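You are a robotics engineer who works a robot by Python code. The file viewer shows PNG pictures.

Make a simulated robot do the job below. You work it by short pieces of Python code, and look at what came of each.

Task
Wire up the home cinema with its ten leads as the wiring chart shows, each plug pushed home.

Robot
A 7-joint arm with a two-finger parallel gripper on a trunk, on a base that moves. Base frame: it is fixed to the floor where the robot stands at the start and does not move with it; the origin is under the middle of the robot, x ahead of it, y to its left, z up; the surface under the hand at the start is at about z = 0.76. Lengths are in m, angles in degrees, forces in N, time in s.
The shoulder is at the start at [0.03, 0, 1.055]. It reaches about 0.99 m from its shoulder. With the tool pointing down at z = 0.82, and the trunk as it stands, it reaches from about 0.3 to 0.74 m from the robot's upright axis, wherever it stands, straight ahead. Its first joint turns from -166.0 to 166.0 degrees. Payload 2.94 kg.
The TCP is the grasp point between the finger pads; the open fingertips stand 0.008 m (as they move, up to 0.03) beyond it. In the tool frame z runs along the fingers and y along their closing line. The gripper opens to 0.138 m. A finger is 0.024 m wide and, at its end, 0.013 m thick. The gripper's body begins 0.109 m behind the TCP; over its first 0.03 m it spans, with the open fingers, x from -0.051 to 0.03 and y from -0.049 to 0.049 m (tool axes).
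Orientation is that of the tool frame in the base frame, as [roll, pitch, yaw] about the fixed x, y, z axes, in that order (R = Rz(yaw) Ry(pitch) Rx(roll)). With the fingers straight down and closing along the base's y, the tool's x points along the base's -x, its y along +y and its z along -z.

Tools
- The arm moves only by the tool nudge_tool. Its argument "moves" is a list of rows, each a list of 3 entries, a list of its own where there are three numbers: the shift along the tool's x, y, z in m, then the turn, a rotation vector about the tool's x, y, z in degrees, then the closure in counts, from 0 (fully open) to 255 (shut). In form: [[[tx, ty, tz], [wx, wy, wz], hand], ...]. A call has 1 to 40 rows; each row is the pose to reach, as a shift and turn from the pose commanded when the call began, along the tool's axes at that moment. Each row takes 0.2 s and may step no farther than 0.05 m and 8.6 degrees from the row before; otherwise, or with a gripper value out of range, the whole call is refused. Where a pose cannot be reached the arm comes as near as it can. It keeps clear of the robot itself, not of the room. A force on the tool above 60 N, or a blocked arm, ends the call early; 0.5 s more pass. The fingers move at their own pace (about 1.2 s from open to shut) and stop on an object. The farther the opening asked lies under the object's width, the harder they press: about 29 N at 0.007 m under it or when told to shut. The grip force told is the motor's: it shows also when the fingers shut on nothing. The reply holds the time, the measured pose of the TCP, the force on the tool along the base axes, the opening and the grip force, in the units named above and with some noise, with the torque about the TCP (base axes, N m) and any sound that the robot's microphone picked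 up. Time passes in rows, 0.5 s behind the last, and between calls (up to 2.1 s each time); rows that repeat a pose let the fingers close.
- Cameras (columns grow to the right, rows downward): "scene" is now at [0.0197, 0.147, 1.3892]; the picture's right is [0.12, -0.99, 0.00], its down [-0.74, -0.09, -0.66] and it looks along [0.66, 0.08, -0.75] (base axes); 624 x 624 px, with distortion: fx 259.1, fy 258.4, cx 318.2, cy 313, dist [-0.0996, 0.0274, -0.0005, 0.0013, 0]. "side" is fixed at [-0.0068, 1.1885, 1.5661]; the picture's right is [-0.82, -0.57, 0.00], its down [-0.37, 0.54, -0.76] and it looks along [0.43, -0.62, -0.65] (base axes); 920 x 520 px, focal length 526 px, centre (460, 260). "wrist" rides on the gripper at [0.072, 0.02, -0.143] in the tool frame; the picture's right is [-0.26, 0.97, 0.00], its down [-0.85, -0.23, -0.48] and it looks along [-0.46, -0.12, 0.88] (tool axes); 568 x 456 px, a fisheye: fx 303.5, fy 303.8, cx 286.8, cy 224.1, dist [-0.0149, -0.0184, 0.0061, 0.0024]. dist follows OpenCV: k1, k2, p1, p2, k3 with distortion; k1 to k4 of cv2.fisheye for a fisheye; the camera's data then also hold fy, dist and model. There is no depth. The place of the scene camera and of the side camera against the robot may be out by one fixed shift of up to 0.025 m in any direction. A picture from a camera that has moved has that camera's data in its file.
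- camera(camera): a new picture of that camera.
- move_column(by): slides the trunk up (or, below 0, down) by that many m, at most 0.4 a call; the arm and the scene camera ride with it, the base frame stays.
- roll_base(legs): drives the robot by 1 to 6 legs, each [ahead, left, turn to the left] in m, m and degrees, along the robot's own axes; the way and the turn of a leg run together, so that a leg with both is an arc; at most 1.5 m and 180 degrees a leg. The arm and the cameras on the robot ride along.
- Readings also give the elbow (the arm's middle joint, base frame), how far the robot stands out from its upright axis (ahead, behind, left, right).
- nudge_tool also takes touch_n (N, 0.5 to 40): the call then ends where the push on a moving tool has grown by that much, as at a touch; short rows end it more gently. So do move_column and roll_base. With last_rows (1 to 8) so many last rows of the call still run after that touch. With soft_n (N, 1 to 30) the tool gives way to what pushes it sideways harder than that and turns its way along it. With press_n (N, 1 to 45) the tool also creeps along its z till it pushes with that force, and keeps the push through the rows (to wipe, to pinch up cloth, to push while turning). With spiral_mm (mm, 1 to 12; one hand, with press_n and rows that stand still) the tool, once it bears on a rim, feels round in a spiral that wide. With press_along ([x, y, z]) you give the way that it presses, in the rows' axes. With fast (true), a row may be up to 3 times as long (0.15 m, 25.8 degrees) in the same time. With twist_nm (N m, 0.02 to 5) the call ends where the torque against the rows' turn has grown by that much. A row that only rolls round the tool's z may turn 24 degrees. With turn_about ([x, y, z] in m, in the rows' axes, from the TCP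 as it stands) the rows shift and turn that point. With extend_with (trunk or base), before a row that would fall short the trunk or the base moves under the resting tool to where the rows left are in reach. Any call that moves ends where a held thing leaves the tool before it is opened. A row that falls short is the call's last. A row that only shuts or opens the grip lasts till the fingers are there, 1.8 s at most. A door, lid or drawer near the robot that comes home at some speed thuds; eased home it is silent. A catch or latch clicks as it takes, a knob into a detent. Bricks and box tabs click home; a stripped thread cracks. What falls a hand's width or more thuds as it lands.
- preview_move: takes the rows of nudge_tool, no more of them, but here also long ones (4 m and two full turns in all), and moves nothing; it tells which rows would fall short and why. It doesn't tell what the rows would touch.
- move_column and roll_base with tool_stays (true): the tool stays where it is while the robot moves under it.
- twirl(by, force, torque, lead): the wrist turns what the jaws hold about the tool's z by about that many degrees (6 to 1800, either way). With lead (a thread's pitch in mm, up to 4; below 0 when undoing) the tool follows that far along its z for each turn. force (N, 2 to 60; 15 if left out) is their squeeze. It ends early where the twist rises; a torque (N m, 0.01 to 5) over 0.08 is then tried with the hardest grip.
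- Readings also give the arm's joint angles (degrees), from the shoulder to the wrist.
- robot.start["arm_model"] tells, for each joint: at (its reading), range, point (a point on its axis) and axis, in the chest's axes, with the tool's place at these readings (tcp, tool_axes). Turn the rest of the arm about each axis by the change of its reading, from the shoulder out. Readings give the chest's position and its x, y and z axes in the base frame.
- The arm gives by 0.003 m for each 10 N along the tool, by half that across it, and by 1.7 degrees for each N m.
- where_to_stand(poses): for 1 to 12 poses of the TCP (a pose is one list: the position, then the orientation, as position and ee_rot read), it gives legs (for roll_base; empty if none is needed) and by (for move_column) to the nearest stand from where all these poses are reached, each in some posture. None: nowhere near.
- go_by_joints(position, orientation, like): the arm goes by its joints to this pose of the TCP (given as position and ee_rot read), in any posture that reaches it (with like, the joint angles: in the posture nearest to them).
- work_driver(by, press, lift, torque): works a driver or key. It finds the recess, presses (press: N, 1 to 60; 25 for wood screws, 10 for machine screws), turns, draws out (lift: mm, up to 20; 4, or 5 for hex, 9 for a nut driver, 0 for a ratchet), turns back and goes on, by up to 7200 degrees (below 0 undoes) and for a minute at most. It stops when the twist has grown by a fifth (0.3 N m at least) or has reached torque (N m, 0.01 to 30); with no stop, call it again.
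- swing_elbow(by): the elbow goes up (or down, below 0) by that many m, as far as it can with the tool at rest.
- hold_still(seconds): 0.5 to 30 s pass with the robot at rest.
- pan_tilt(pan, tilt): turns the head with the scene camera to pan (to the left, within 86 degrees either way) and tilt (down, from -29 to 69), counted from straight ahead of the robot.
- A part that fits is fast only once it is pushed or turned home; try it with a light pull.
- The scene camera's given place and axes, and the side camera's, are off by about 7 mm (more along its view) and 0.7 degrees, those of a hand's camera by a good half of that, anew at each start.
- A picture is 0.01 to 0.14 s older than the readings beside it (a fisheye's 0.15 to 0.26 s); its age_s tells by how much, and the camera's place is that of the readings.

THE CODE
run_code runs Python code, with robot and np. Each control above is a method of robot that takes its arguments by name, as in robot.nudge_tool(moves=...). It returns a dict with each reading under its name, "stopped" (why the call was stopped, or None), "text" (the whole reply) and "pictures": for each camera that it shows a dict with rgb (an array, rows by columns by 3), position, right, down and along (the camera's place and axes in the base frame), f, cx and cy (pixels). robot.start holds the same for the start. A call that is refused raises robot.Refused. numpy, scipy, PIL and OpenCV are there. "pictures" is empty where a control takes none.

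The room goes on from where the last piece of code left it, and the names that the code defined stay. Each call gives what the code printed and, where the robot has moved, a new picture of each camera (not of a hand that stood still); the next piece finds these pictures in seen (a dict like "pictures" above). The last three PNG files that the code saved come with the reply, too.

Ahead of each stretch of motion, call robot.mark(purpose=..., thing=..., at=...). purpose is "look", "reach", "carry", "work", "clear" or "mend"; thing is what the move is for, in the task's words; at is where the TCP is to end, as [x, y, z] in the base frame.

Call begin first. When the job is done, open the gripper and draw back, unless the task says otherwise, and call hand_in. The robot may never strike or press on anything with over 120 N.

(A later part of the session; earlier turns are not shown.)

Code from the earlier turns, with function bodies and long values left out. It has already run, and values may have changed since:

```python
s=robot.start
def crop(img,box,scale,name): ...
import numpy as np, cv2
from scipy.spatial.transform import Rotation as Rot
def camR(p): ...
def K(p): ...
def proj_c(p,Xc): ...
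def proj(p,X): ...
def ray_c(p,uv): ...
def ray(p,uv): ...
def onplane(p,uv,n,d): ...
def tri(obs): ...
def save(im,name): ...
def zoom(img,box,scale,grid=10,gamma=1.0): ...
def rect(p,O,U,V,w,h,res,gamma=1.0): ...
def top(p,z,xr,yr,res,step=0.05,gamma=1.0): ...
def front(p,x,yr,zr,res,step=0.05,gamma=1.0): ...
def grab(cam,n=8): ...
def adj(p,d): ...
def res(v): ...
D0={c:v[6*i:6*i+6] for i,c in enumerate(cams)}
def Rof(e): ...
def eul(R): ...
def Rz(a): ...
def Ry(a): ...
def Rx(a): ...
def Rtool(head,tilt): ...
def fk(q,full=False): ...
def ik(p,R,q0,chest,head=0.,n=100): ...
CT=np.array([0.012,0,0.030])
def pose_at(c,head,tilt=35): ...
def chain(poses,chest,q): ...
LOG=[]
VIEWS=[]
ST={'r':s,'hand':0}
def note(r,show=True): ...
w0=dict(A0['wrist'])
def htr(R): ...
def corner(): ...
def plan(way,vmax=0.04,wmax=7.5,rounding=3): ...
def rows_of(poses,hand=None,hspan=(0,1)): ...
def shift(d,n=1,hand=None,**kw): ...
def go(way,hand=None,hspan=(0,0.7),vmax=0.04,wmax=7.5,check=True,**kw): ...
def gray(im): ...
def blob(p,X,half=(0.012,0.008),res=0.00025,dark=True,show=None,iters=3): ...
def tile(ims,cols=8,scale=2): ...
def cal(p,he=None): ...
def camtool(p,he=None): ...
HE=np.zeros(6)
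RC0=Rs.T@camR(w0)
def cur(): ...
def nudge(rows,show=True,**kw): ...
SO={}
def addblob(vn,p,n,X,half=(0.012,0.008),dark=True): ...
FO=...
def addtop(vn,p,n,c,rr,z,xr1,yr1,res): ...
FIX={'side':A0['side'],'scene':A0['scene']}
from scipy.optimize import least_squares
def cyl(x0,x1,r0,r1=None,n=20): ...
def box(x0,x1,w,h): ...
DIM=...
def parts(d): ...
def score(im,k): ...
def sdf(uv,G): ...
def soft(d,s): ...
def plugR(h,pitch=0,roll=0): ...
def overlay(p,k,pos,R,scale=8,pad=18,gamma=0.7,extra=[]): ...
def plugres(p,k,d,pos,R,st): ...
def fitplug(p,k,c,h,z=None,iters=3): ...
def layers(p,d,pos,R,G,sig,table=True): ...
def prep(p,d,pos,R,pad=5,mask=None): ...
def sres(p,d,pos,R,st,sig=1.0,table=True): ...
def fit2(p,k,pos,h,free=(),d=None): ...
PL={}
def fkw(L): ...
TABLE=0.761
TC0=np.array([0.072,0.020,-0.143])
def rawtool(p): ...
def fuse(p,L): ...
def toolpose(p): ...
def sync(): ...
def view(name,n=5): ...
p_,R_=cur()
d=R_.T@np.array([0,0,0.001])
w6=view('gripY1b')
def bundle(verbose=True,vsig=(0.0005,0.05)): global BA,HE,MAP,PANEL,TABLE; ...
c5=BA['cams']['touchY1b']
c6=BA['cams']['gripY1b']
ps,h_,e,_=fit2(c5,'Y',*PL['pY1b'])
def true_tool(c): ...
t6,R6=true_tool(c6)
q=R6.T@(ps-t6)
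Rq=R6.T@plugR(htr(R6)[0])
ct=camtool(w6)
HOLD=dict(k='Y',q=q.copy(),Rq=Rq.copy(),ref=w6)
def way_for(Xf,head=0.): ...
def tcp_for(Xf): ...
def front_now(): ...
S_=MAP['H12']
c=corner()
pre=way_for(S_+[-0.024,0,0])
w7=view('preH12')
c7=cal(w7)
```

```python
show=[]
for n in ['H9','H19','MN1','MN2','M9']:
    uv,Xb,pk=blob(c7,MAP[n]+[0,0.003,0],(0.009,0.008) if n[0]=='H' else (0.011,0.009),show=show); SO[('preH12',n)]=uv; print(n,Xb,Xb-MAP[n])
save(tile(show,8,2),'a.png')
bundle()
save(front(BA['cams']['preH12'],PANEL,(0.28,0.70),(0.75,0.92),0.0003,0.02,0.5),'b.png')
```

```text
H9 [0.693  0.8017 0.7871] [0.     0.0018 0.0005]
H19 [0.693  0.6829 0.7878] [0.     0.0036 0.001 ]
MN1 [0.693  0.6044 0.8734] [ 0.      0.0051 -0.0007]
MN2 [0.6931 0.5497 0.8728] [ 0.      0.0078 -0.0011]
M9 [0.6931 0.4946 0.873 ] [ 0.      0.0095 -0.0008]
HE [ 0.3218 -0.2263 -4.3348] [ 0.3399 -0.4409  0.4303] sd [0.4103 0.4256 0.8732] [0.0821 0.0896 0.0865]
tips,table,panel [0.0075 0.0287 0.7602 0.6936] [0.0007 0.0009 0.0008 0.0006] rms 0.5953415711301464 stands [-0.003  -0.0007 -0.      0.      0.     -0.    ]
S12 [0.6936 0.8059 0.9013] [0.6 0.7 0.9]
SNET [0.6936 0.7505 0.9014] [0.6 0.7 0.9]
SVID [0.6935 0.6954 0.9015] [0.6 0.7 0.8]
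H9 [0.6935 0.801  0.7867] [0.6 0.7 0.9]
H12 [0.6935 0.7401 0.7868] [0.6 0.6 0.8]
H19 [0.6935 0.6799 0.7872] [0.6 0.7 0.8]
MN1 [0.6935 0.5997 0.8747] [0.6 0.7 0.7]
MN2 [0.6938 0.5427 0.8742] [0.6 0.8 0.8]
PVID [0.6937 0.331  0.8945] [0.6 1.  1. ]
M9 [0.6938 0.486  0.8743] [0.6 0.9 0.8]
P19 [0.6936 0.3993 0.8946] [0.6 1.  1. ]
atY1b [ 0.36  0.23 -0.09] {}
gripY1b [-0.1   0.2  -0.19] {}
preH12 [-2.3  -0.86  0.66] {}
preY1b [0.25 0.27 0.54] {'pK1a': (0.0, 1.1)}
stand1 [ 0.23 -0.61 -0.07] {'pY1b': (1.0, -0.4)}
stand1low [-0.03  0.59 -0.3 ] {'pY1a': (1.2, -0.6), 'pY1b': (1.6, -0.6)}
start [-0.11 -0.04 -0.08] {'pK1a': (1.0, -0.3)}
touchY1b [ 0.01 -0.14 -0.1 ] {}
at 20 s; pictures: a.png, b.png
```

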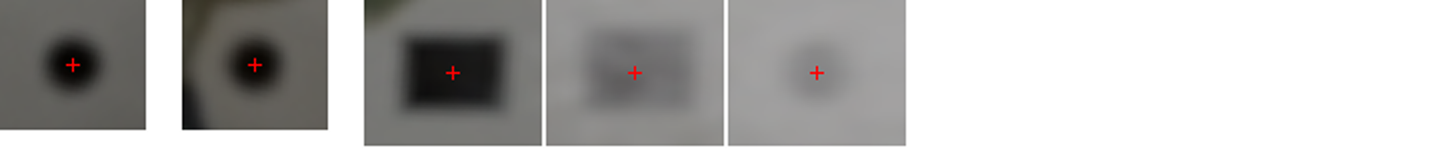

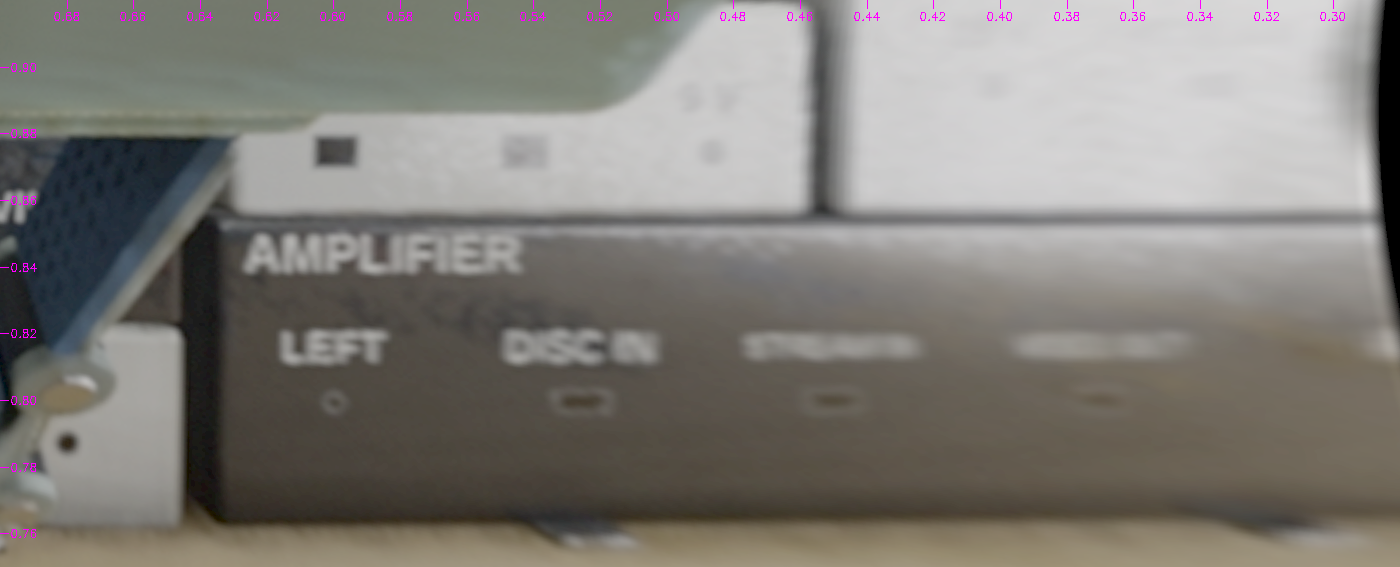

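```python
bundle(vsig=(0.0012,0.1))
def locate(p,obs,sp=0.0015,sr=0.1):
    """camera pose of one wrist view from sockets of the map"""
    c=cal(p); X=np.array([MAP[n] for n in obs]); U=np.array(list(obs.values()))
    f=lambda d:np.r_[((proj(adj(c,d),X)-U)/0.2).ravel(),d[:3]/sp,d[3:]/np.radians(sr)]
    sol=least_squares(f,np.zeros(6),x_scale=0.001,loss='soft_l1'); d=sol.x
    print('  shift mm',np.round(d[:3]*1e3,2),'deg',np.round(np.degrees(d[3:]),2),'px',{n:tuple(float(x) for x in np.round(e,1)) for n,e in zip(obs,proj(adj(c,d),X)-U)})
    return adj(c,d)
c5=BA['cams']['touchY1b']; c6=BA['cams']['gripY1b']
ps,h_,e,_=fit2(c5,'Y',*PL['pY1b']); t6,R6=true_tool(c6); q=R6.T@(ps-t6); print(q)
for nm_,w_ in (('grip',w6),('pre',w7)):
    ct=camtool(w_); q0=q.copy(); q0[1]=0
    if nm_=='grip': im1=overlay(ct,'Y',q0,Rq,10,25,0.6)
    else: im2=overlay(ct,'Y',q0,Rq,10,25,0.5)
save(np.hstack([im1,im2]),'a.png')
for c_ in (BA['cams']['preH12'],locate(w7,{n:uv for (a,n),uv in SO.items() if a=='preH12'}),locate(w7,{n:SO[('preH12',n)] for n in ('H9','H19')})):
    t7,R7=true_tool(c_); print('front',t7+R7@q0,'nose-socket mm',(t7+R7@(q0+Rq[:,0]*0.009)-MAP['H12'])*1e3,'axis',R7@Rq[:,0])
```

```text
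HE [-0.1231 -0.5479 -3.3381] [ 0.2834 -0.3917  0.399 ] sd [0.4642 0.4663 0.7975] [0.1112 0.1193 0.1007]
tips,table,panel [0.0079 0.0291 0.7598 0.6936] [0.0005 0.0009 0.0009 0.0008] rms 0.4872260125578408 stands [-0.002  -0.0006 -0.0001  0.      0.     -0.    ]
S12 [0.6936 0.805  0.9008] [0.9 0.8 1. ]
SNET [0.6936 0.7497 0.9009] [0.9 0.8 0.9]
SVID [0.6935 0.6947 0.9009] [0.8 0.8 0.8]
H9 [0.6936 0.8002 0.7864] [0.8 0.8 1. ]
H12 [0.6935 0.7395 0.7863] [0.8 0.7 0.9]
H19 [0.6935 0.6795 0.7867] [0.8 0.8 0.9]
MN1 [0.6935 0.5993 0.874 ] [0.8 0.9 0.8]
MN2 [0.6938 0.5422 0.8735] [0.9 1.  0.9]
PVID [0.6937 0.3308 0.8936] [0.9 1.3 1.1]
M9 [0.6937 0.4855 0.8736] [0.8 1.1 0.9]
P19 [0.6936 0.399  0.8938] [0.9 1.3 1.1]
atY1b [ 0.52  0.47 -0.06] {}
gripY1b [-0.14  0.42 -0.11] {}
preH12 [-2.66 -0.65  0.74] {}
preY1b [0.35 0.4  0.65] {}
stand1 [ 0.73 -1.64 -0.13] {}
stand1low [ 0.28  0.69 -0.59] {}
start [-0.57 -0.22 -0.26] {'pK1a': (1.0, -0.3)}
touchY1b [ 0.09  0.09 -0.08] {}
[-0.0123 -0.001   0.0403]
  shift mm [-2.7  -0.72  0.77] deg [-0.04 -0.01 -0.38] px {'H9': (-0.1, 0.0), 'H19': (0.0, -0.1), 'MN1': (0.2, -0.0), 'MN2': (-0.2, 0.1), 'M9': (-0.1, 0.0)}
  shift mm [-2.57 -2.11  0.73] deg [ 0.06  0.   -0.07] px {'H9': (0.1, 0.1), 'H19': (-0.1, -0.1)}
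front [0.6664 0.7374 0.7877] nose-socket mm [-18.1543  -2.1564   1.4025] axis [ 1.     -0.0024 -0.0017]
front [0.6663 0.7374 0.7877] nose-socket mm [-18.1963  -2.164    1.4239] axis [ 1.     -0.0021 -0.0018]
front [0.6665 0.7371 0.7876] nose-socket mm [-17.983   -2.3617   1.304 ] axis [ 1.      0.0033 -0.002 ]
at 20 s; pictures: a.png
```

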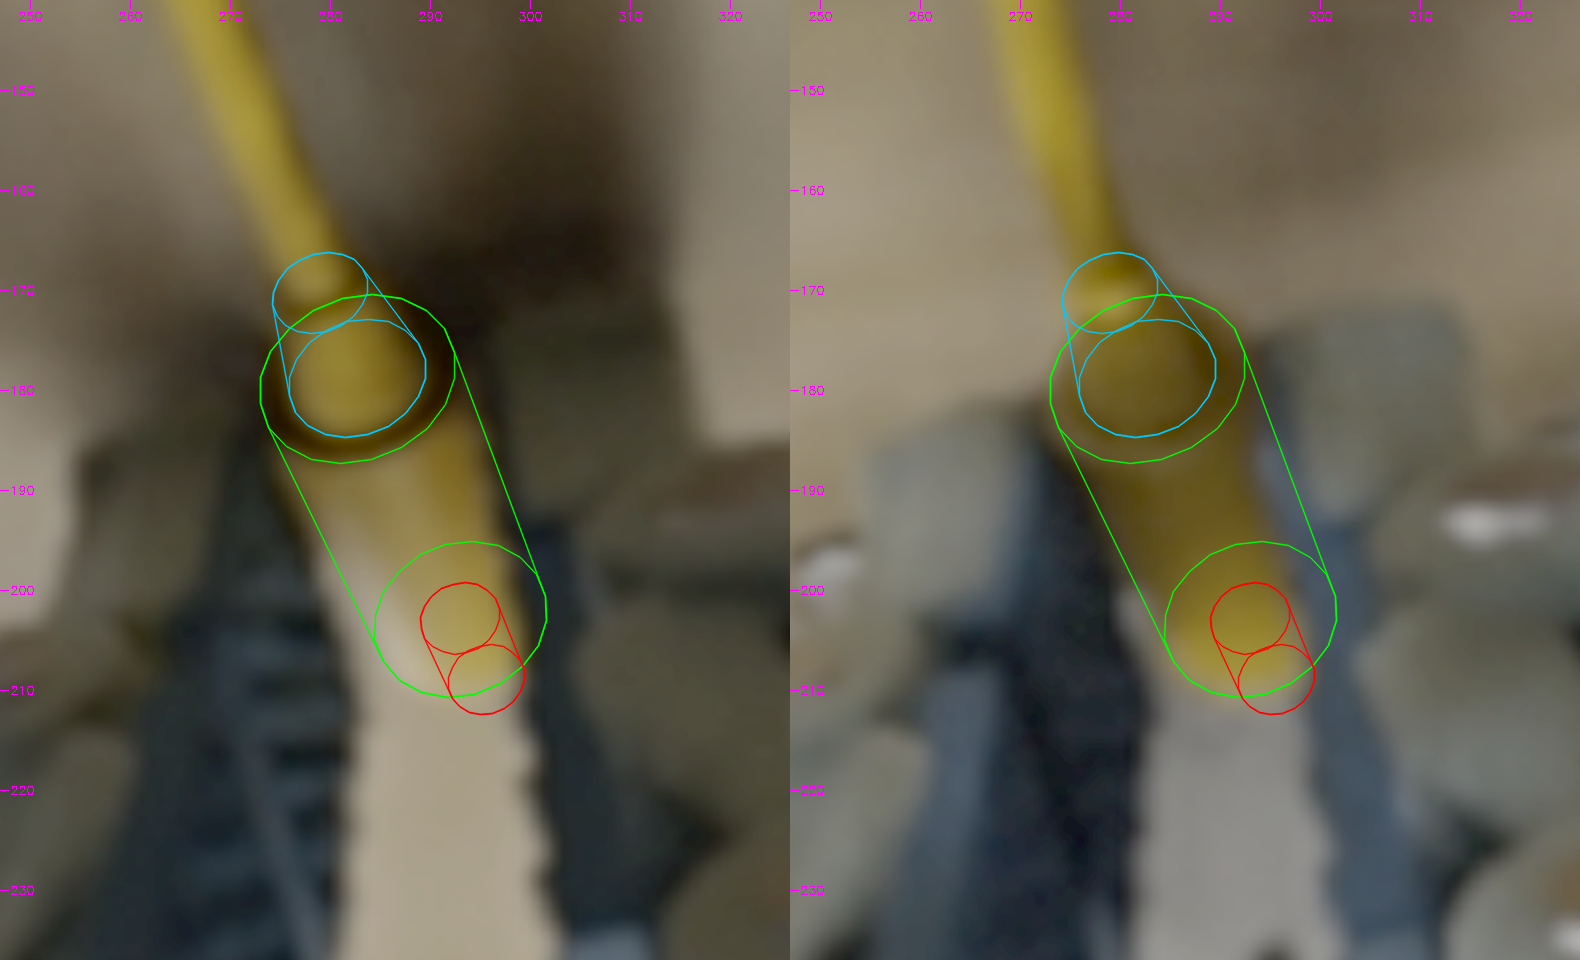

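```python
HOLD.update(q=q0.copy())
r=shift([0.014,0.0022,-0.0014],3)
w8=view('preH12b'); c8=cal(w8)
def seesock(w,names,off=(0,0,0),showit=None):
    c=cal(w); obs={}
    for n in names:
        uv,Xb,pk=blob(c,MAP[n]+off,(0.009,0.008) if n in ('H9','H12','H19','S12','M9','P19') else (0.012,0.009),show=showit); obs[n]=uv
    return obs
def offset(c,S):
    t,R=true_tool(c); d=DIM[HOLD['k']]; e=t+R@(HOLD['q']+HOLD['Rq'][:,0]*d['nl'])-S
    Rp=R@HOLD['Rq']; print('  nose-socket mm',np.round(e*1e3,2),'plug roll,pitch(down+),yaw',np.round(eul(Rp),2)); return e
show=[]
obs=seesock(w8,['H9','MN1','MN2'],(0,0.003,0),show); c8=locate(w8,obs,0.002,0.25); e=offset(c8,MAP['H12'])
save(front(c8,PANEL,(0.58,0.92),(0.75,0.90),0.00025,0.02,0.6),'a.png'); save(tile(show),'b.png')
```

```text
t 21.1 stop None pos [0.6493, 0.7402, 0.8104] rot [-180.0, 34.7, -179.8] F [0.1, 0.2, -1.1] T [-0.01, 0.01, -0.02] open 0.0128 28.5 q [4.7, 28.5, 13.4, 97.3, -25.8, 22.0, 26.5]
   > joints allow a turn about the tool's z of: [210.0, -230.0]
   corner [0.6567 0.7415 0.7779] head,tilt [ 0.19 34.7 ] roll -0.02
  shift mm [-2.21 -2.42  1.69] deg [-0.02 -0.01  0.13] px {'H9': (0.0, -0.0), 'MN1': (-0.2, 0.2), 'MN2': (0.2, -0.1)}
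  nose-socket mm [-4.13  0.06 -1.35] plug roll,pitch(down+),yaw [-0.07  0.21  0.33]
at 21 s; pictures: scene, wrist, side, a.png, b.png
```

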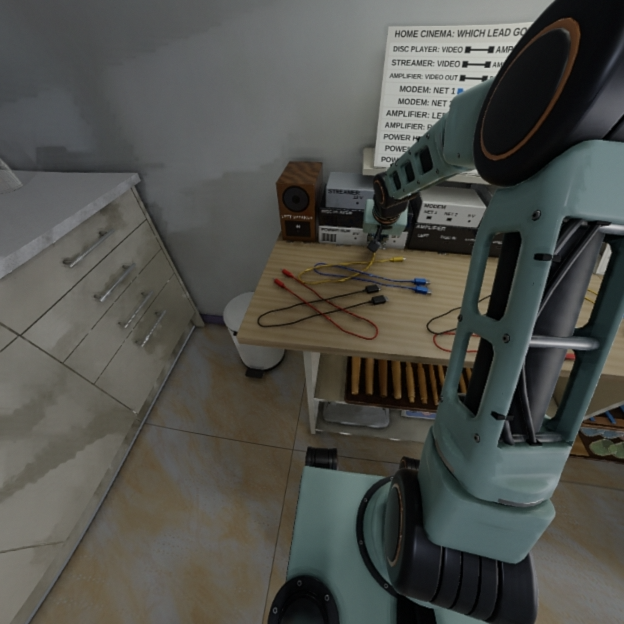

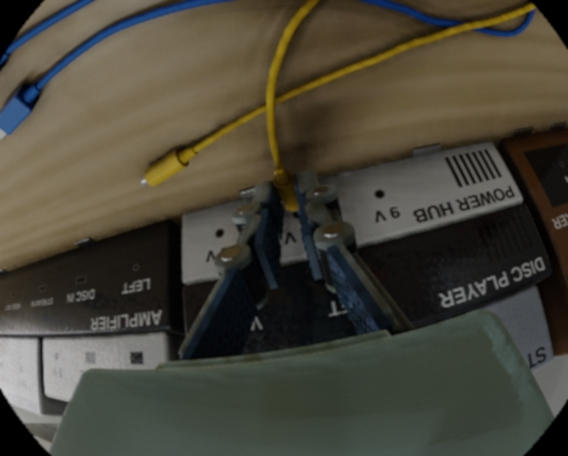

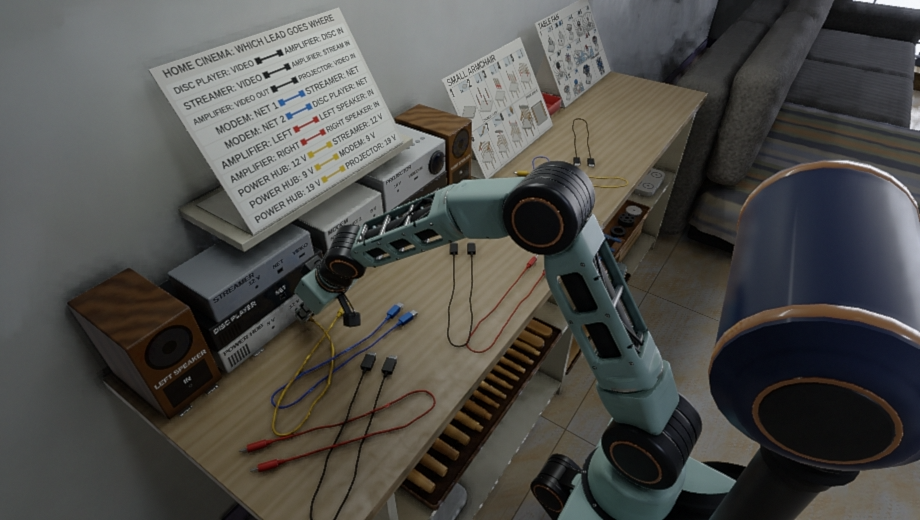

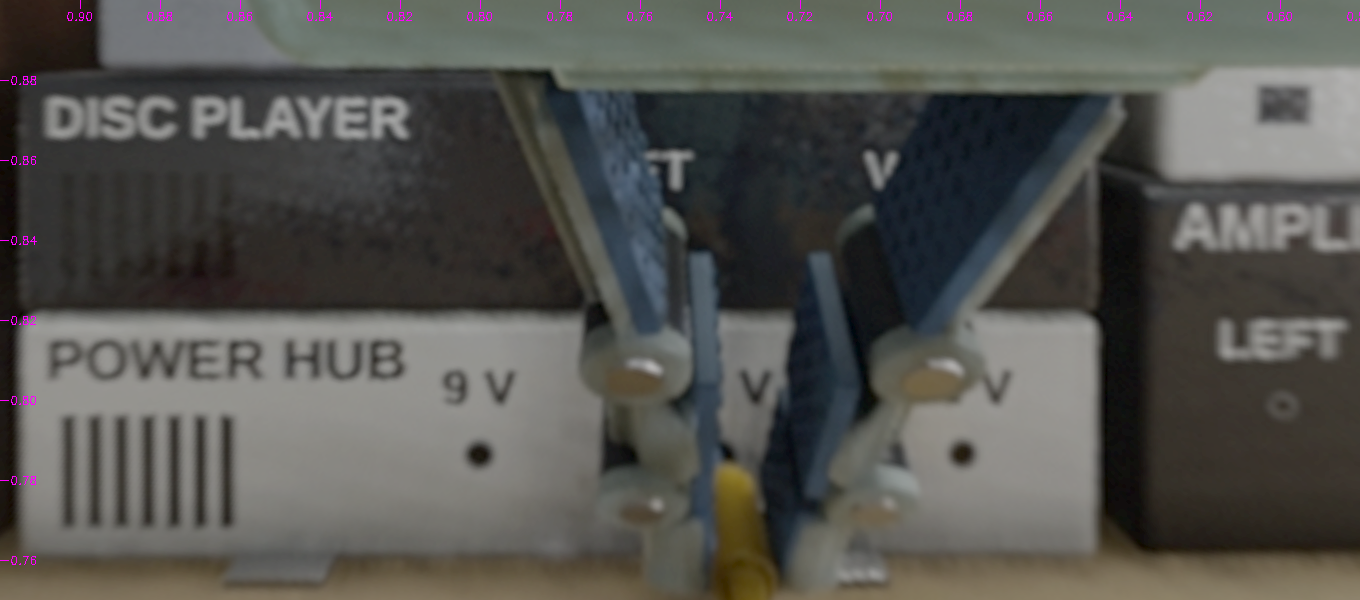

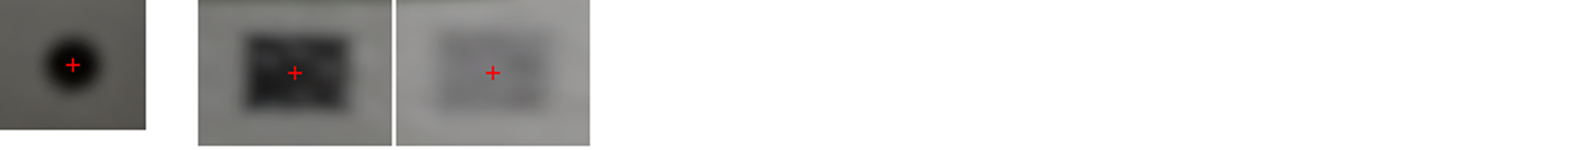

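```python
def push_rows(e,depth,step=0.0015,lead=0.0015):
    """e: nose minus socket; go onto the axis by `lead` before the panel, then `depth` past it"""
    p,R=cur(); poses=[]; x1=max(-e[0]-lead,0.0005); n1=max(1,int(np.ceil(x1/0.003)))
    for i in range(n1): poses.append((p+np.array([x1,-e[1],-e[2]])*(i+1)/n1,R))
    tot=-e[0]+depth; n=max(1,int(np.ceil((tot-x1)/step)))
    for i in range(n): poses.append((p+np.array([x1+(tot-x1)*(i+1)/n,-e[1],-e[2]]),R))
    return rows_of(poses)
robot.mark(purpose='work',thing='push the yellow plug home in POWER HUB 12 V',at=tcp_for(MAP['H12']))
r=nudge(push_rows(e,0.011),touch_n=6)
w9=view('inH12'); show=[]
obs=seesock(w9,['H9','H19','MN1'],(0,0.003,0),show); c9=locate(w9,obs,0.002,0.25); e=offset(c9,MAP['H12'])
save(overlay(camtool(w9),'Y',HOLD['q'],HOLD['Rq'],10,25,0.6,extra=[]),'a.png'); save(tile(show),'b.png')
```

```text
t 23.0 stop stopped in row 7: the force on the tool changed by as much as was asked; the commanded pose now lies on the row's line, as far along as the tool got pos [0.6551, 0.7415, 0.8112] rot [-180.0, 35.0, -179.9] F [-0.5, 0.4, -0.2] T [-0.02, 0.01, -0.04] open 0.0128 29.5 q [4.8, 29.1, 13.5, 96.0, -25.6, 22.5, 26.1]
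   > joints allow a turn about the tool's z of: [210.0, -230.0]
   > stopped in row 7: the force on the tool changed by as much as was asked; the commanded pose now lies on the row's line, as far along as the tool got
   corner [0.6629 0.7408 0.7801] head,tilt [ 0.09 34.92] roll -0.03
  shift mm [-1.39 -0.72  0.55] deg [-0.1  -0.04 -0.06] px {'H9': (-0.0, -0.0), 'H19': (0.0, 0.0), 'MN1': (-0.0, 0.0)}
  nose-socket mm [ 2.83  0.28 -0.05] plug roll,pitch(down+),yaw [-0.15 -0.02  0.03]
at 23 s; pictures: scene, wrist, side, a.png, b.png
```

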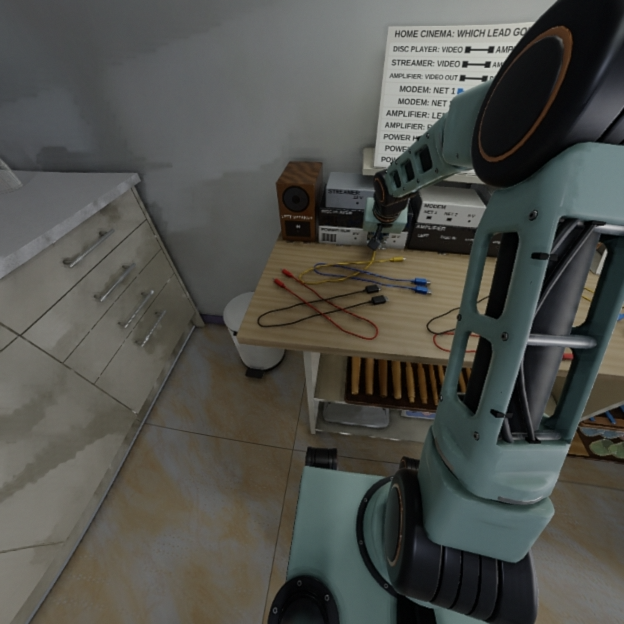

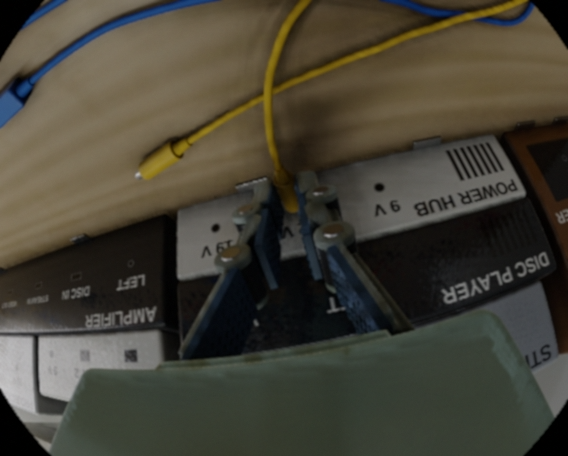

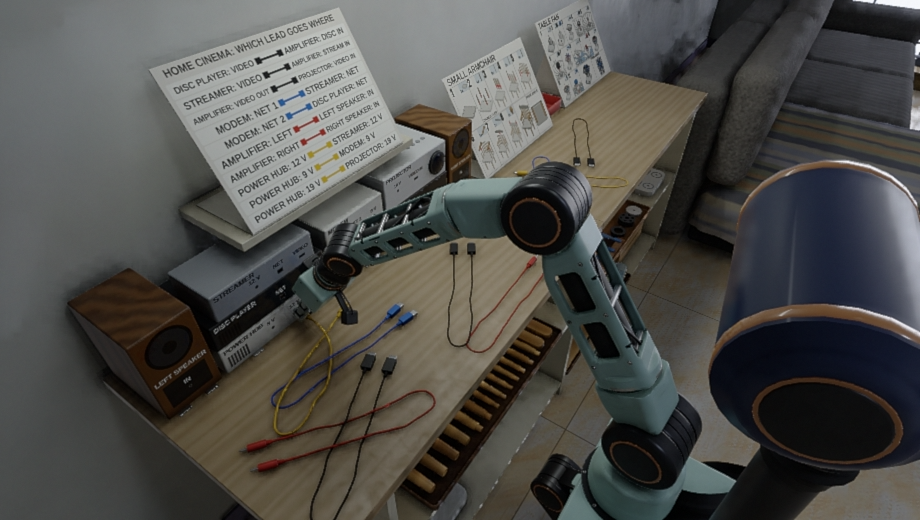

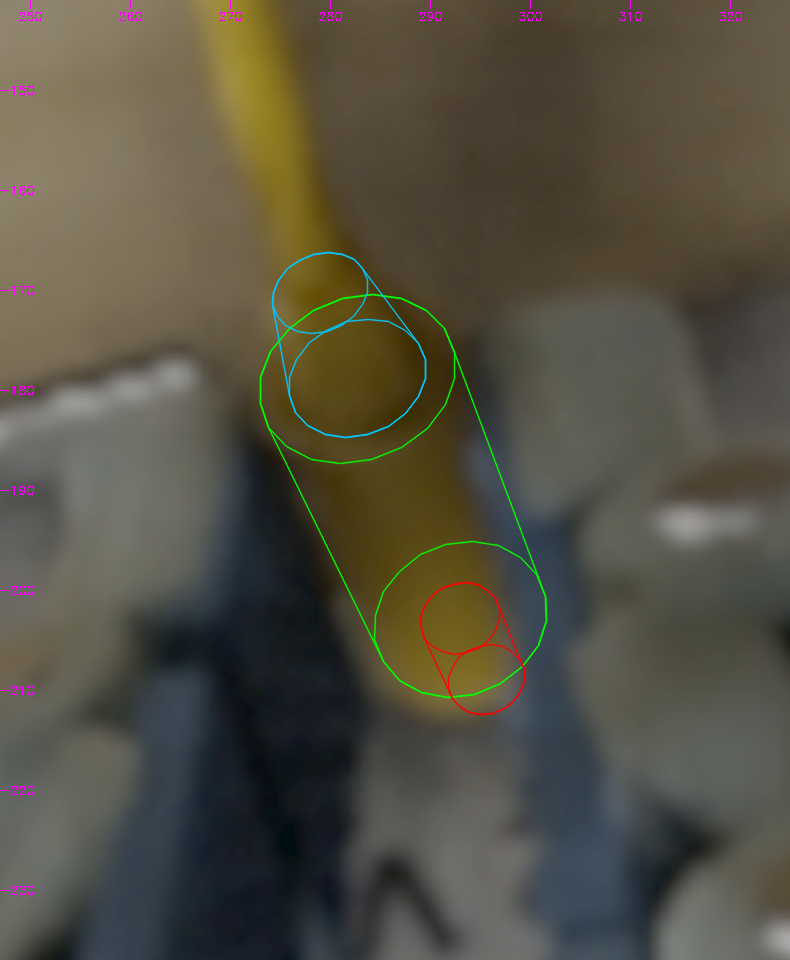

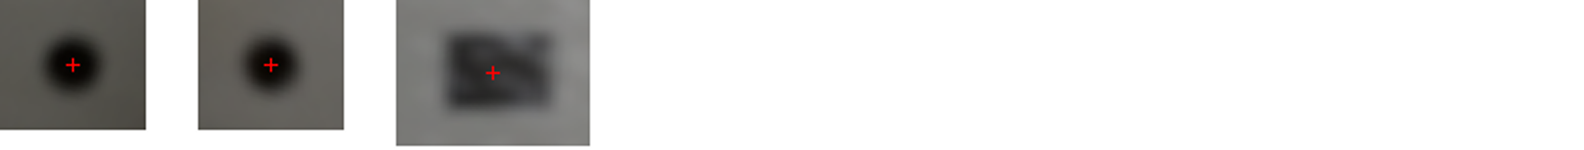

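```python
def topzoom(c,X,z,r=0.035,res=0.0001,gamma=0.6): return top(c,z,(X[0]-r*0.6,X[0]+r*0.6),(X[1]-r,X[1]+r),res,0.005,gamma)
ims=[topzoom(c_,[0.63,0.665],0.766) for c_ in (BA['cams']['preH12'],c8,c9,BA['cams']['preY1b'])]
save(tile(ims,2,1),'a.png')
sd_=grab('side',4); save(zoom(sd_['rgb'],(270,280,350,340),14,10,0.6),'b.png')
save(np.hstack([zoom(w_['rgb'],(265,160,315,230),10,10,0.5) for w_ in (w7,w8,w9)]),'c.png')
```

```text
at 23 s; pictures: a.png, b.png, c.png
```

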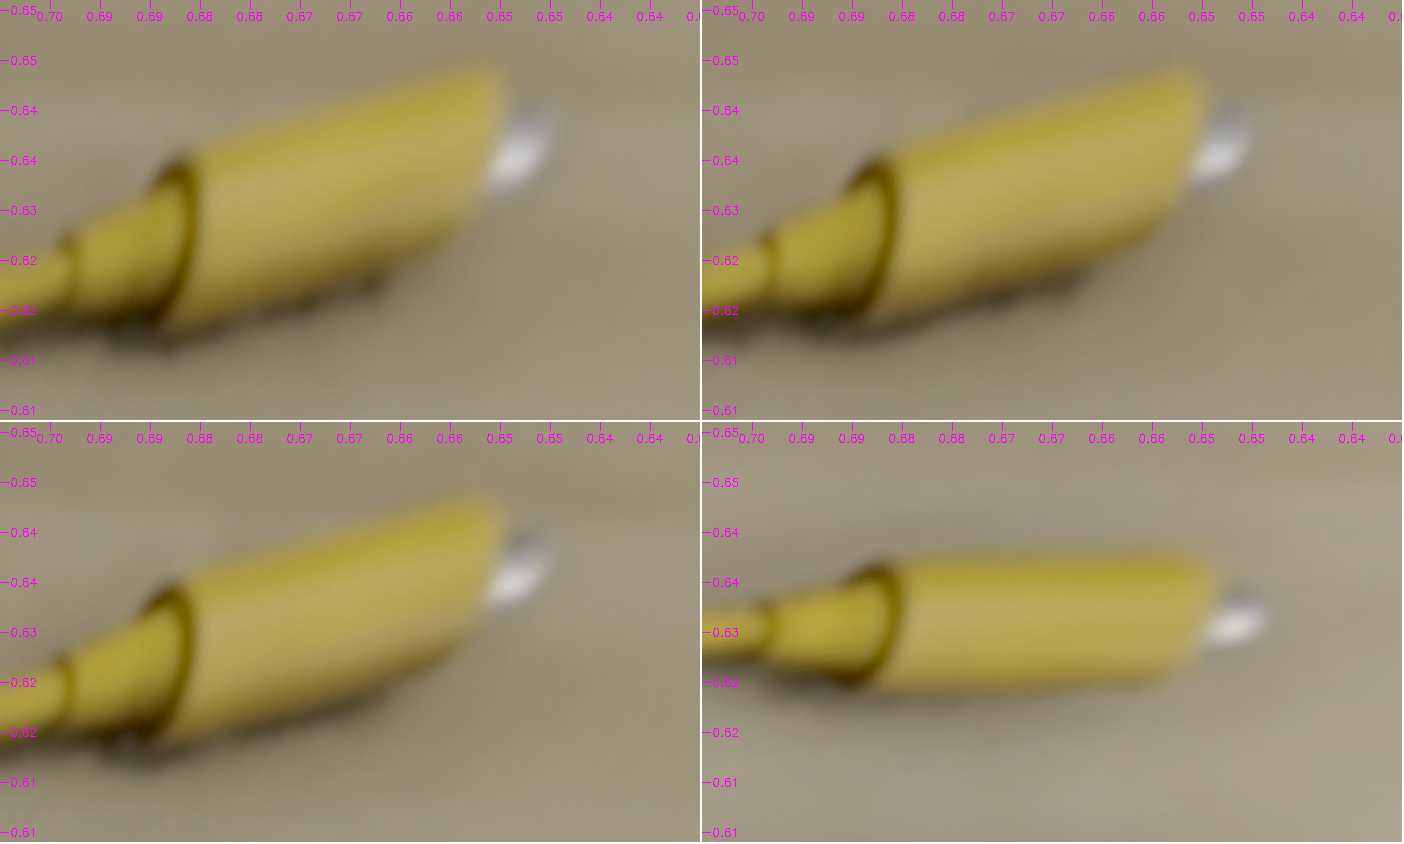

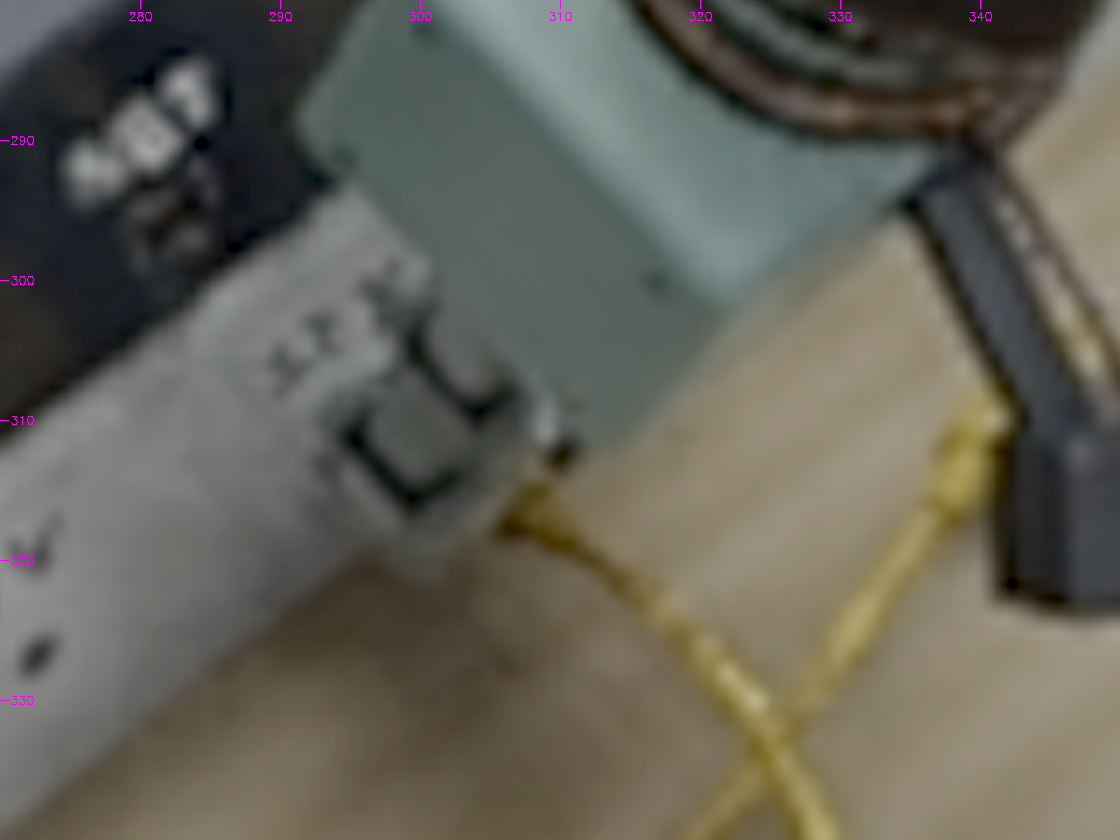

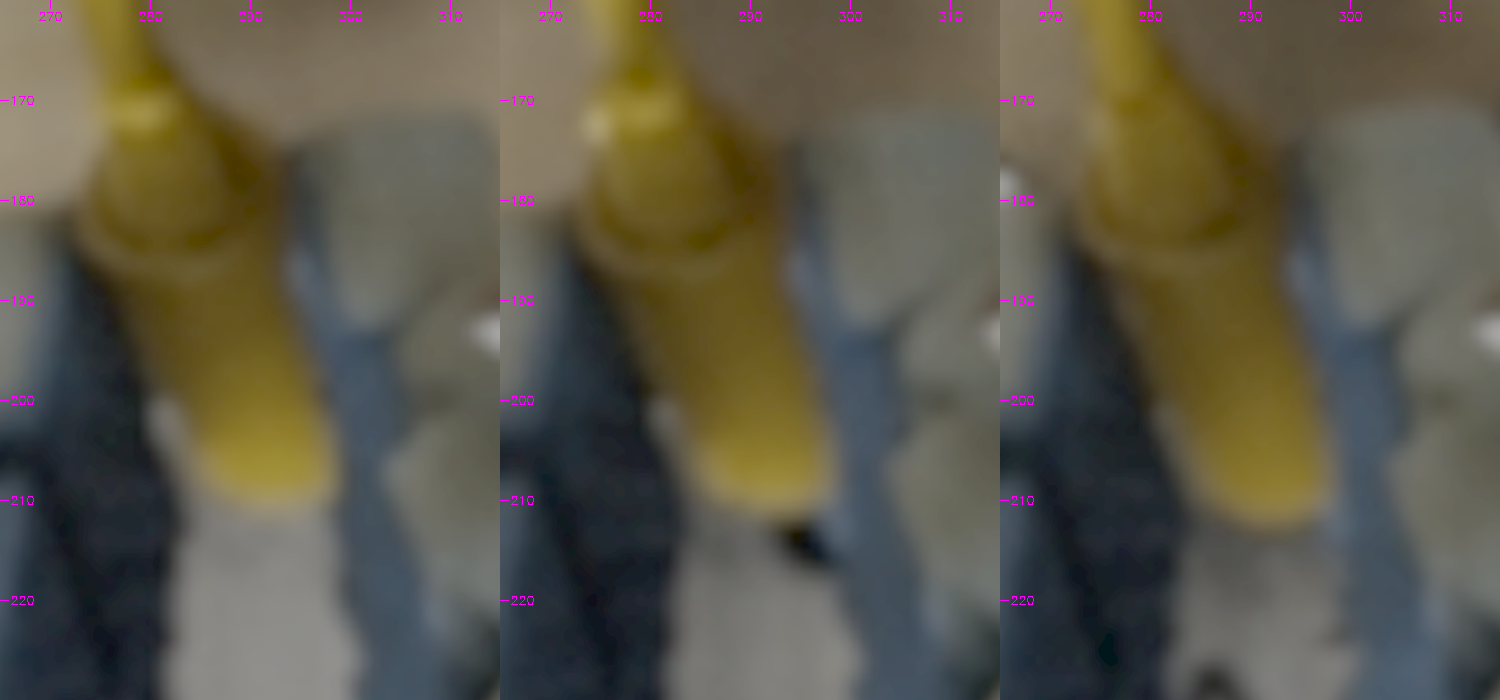

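```python
cs=adj(sd_,D0['side'])
for n in ['H9','S12','SNET']:
    uv,Xb,pk=blob(cs,MAP[n],(0.012,0.009)); print(n,(Xb-MAP[n])*1e3)
obs.pop('MN1'); c9=locate(w9,obs,0.002,0.25); e=offset(c9,MAP['H12'])
t9,R9=true_tool(c9); f9=t9+R9@HOLD['q']; piv=f9-np.array([0.020,0,0]); Rp=plugR(0,4.4); f9b=piv+Rp[:,0]*0.020
dirn=(f9-c9['position']); dirn/=np.linalg.norm(dirn)
ims=[overlay(cs,'Y',f9b+dirn*a,Rp,16,8,0.6) for a in (-0.0033,0,0.004)]
ims+=[overlay(c9,'Y',f9b,Rp,8,10,0.5)]
save(tile(ims,2,1),'a.png')
```

```text
H9 [ 0.     -0.2203  0.3182]
S12 [ 0.     -0.0202  0.0948]
SNET [ 0.      0.1461 -0.0756]
  shift mm [-1.28 -0.88  0.63] deg [-0.09  0.   -0.03] px {'H9': (0.0, -0.0), 'H19': (-0.0, 0.0)}
  nose-socket mm [ 2.89  0.27 -0.09] plug roll,pitch(down+),yaw [-0.14  0.01  0.06]
at 23 s; pictures: a.png
```

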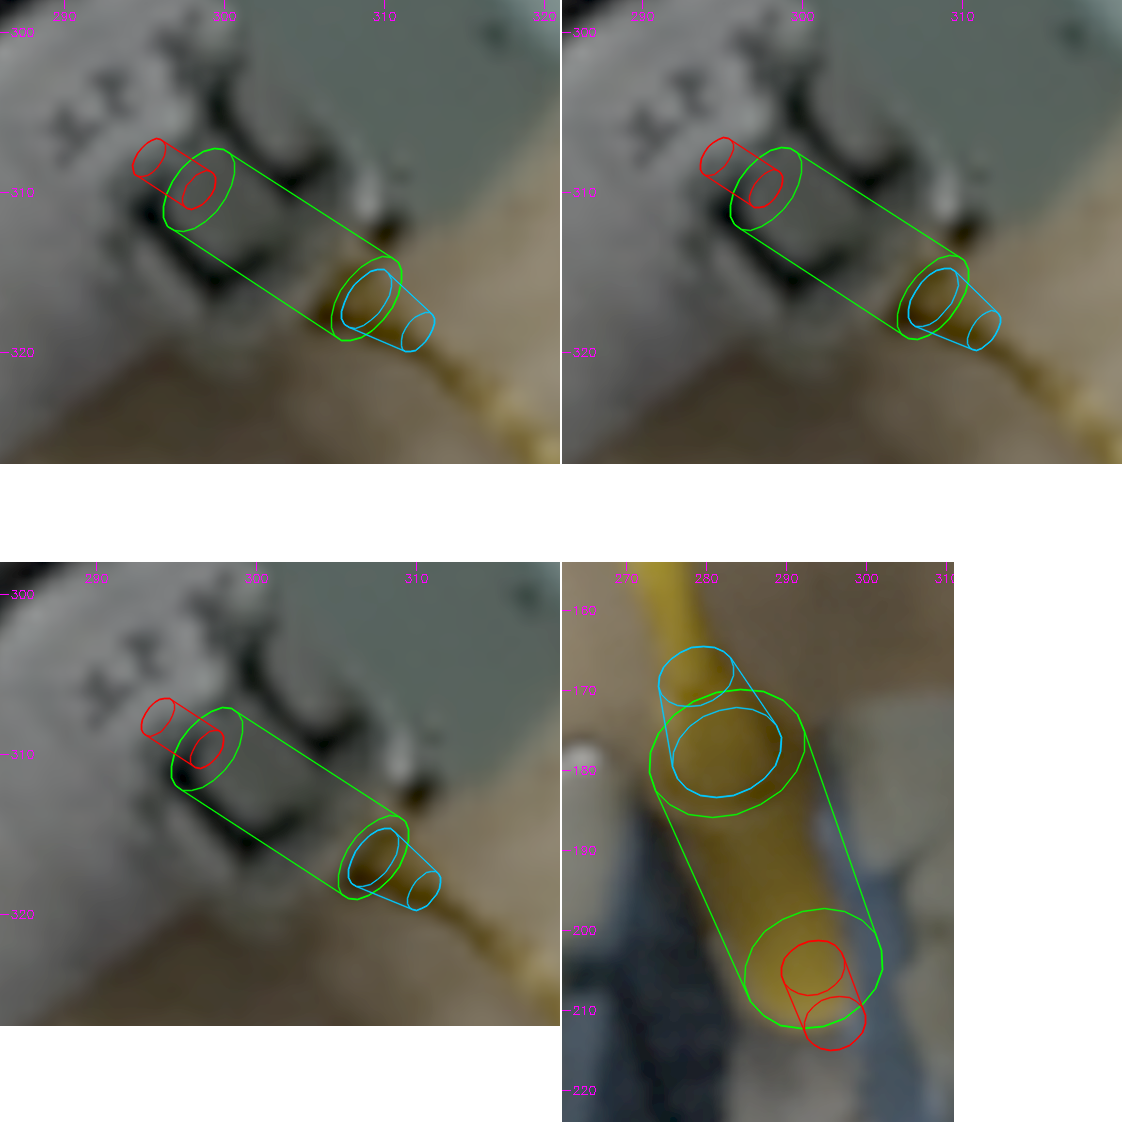

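```python
r=shift([0,0,0.002],2)
w10=view('inH12b'); show=[]
obs=seesock(w10,['H9','H19'],(0,0.001,0),show); c10=locate(w10,obs,0.002,0.25); e=offset(c10,MAP['H12'])
save(np.hstack([zoom(w_['rgb'],(265,160,315,230),10,10,0.5) for w_ in (w8,w9,w10)]),'c.png')
```

```text
t 23.6 stop None pos [0.6562, 0.7409, 0.8126] rot [180.0, 34.6, 180.0] F [-1.4, -0.1, -1.7] T [-0.03, 0.07, -0.03] open 0.0128 28.7 q [5.0, 29.1, 13.8, 95.7, -25.3, 23.1, 25.9]
   > joints allow a turn about the tool's z of: [210.0, -230.0]
   corner [0.6627 0.7412 0.7812] head,tilt [-0.   34.62] roll 0.02
  shift mm [-1.04 -1.07 -0.13] deg [-0.17  0.03  0.01] px {'H9': (-0.0, -0.0), 'H19': (-0.0, 0.0)}
  nose-socket mm [2.92 0.29 0.  ] plug roll,pitch(down+),yaw [-0.17  0.35  0.  ]
at 24 s; pictures: scene, wrist, side, c.png
```

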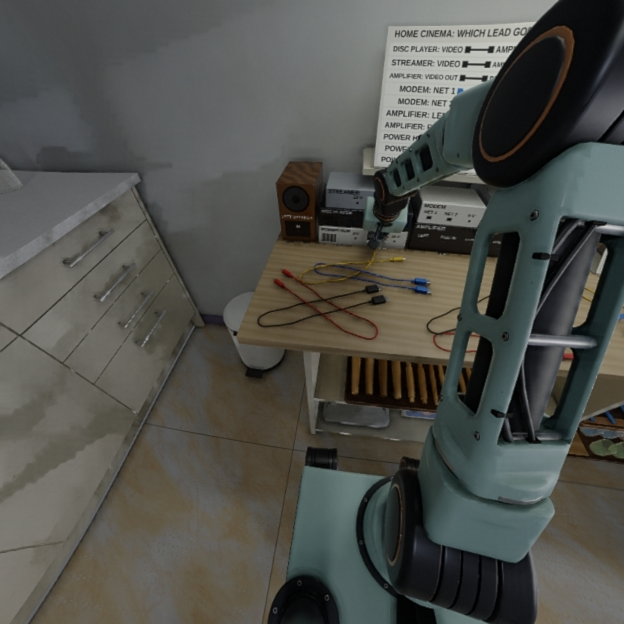

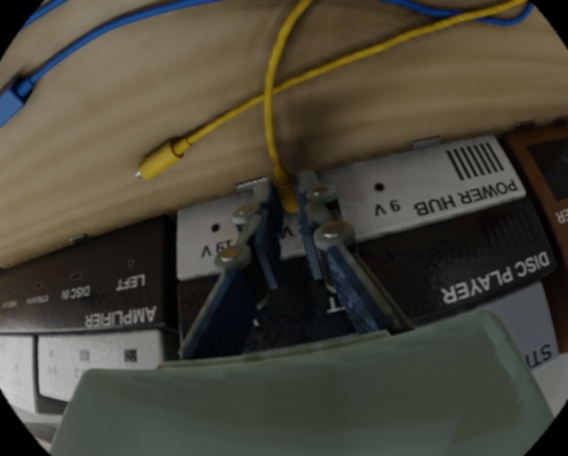

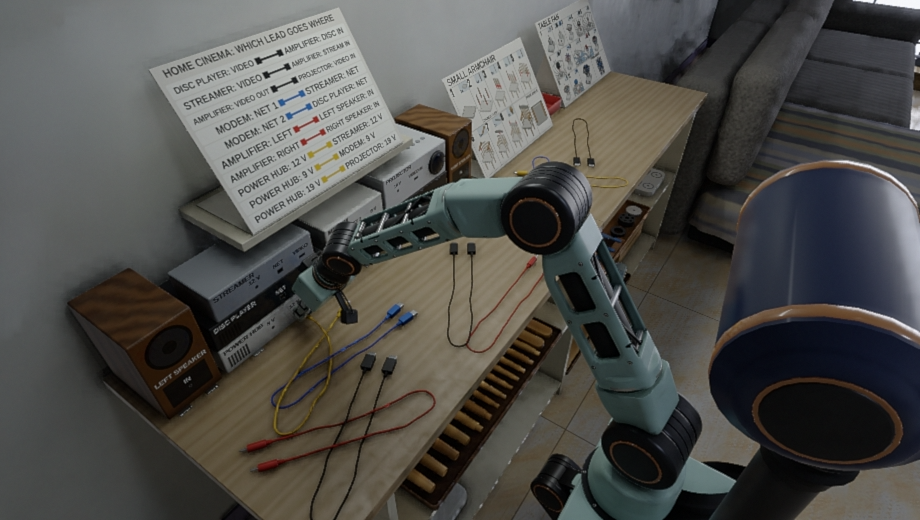

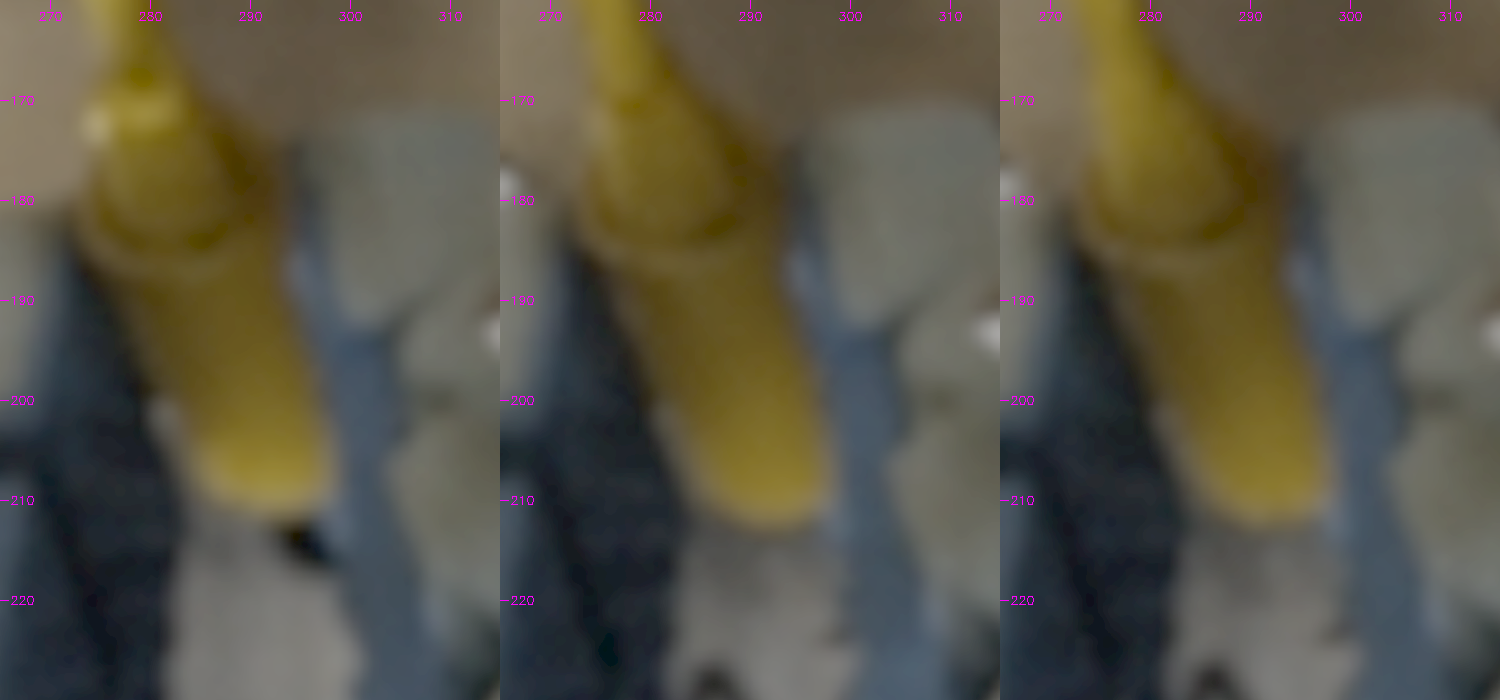

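```python
r=shift([0.012,0,0.0],9,touch_n=18)
w11=view('inH12c'); show=[]
obs=seesock(w11,['H9','H19'],(0,0.001,0),show); c11=locate(w11,obs,0.002,0.25); e=offset(c11,MAP['H12'])
save(np.hstack([zoom(w_['rgb'],(265,160,315,230),10,10,0.5) for w_ in (w8,w10,w11)]),'c.png')
```

```text
t 25.6 stop None pos [0.6605, 0.7412, 0.8144] rot [-179.9, 33.8, 180.0] F [-16.5, -0.2, -0.3] T [-0.02, 0.41, -0.03] open 0.0128 29.4 q [5.3, 30.4, 14.4, 93.3, -24.7, 25.2, 24.8]
   > joints allow a turn about the tool's z of: [210.0, -220.0]
   > heard: snap
   corner [0.6671 0.7414 0.7818] head,tilt [-0.03 33.78] roll -0.11
  shift mm [-0.7  -1.29  0.81] deg [-0.14 -0.02 -0.01] px {'H9': (0.0, -0.0), 'H19': (-0.0, 0.0)}
  nose-socket mm [7.82 0.25 1.2 ] plug roll,pitch(down+),yaw [-0.26  1.13 -0.05]
at 26 s; pictures: scene, wrist, side, c.png
```

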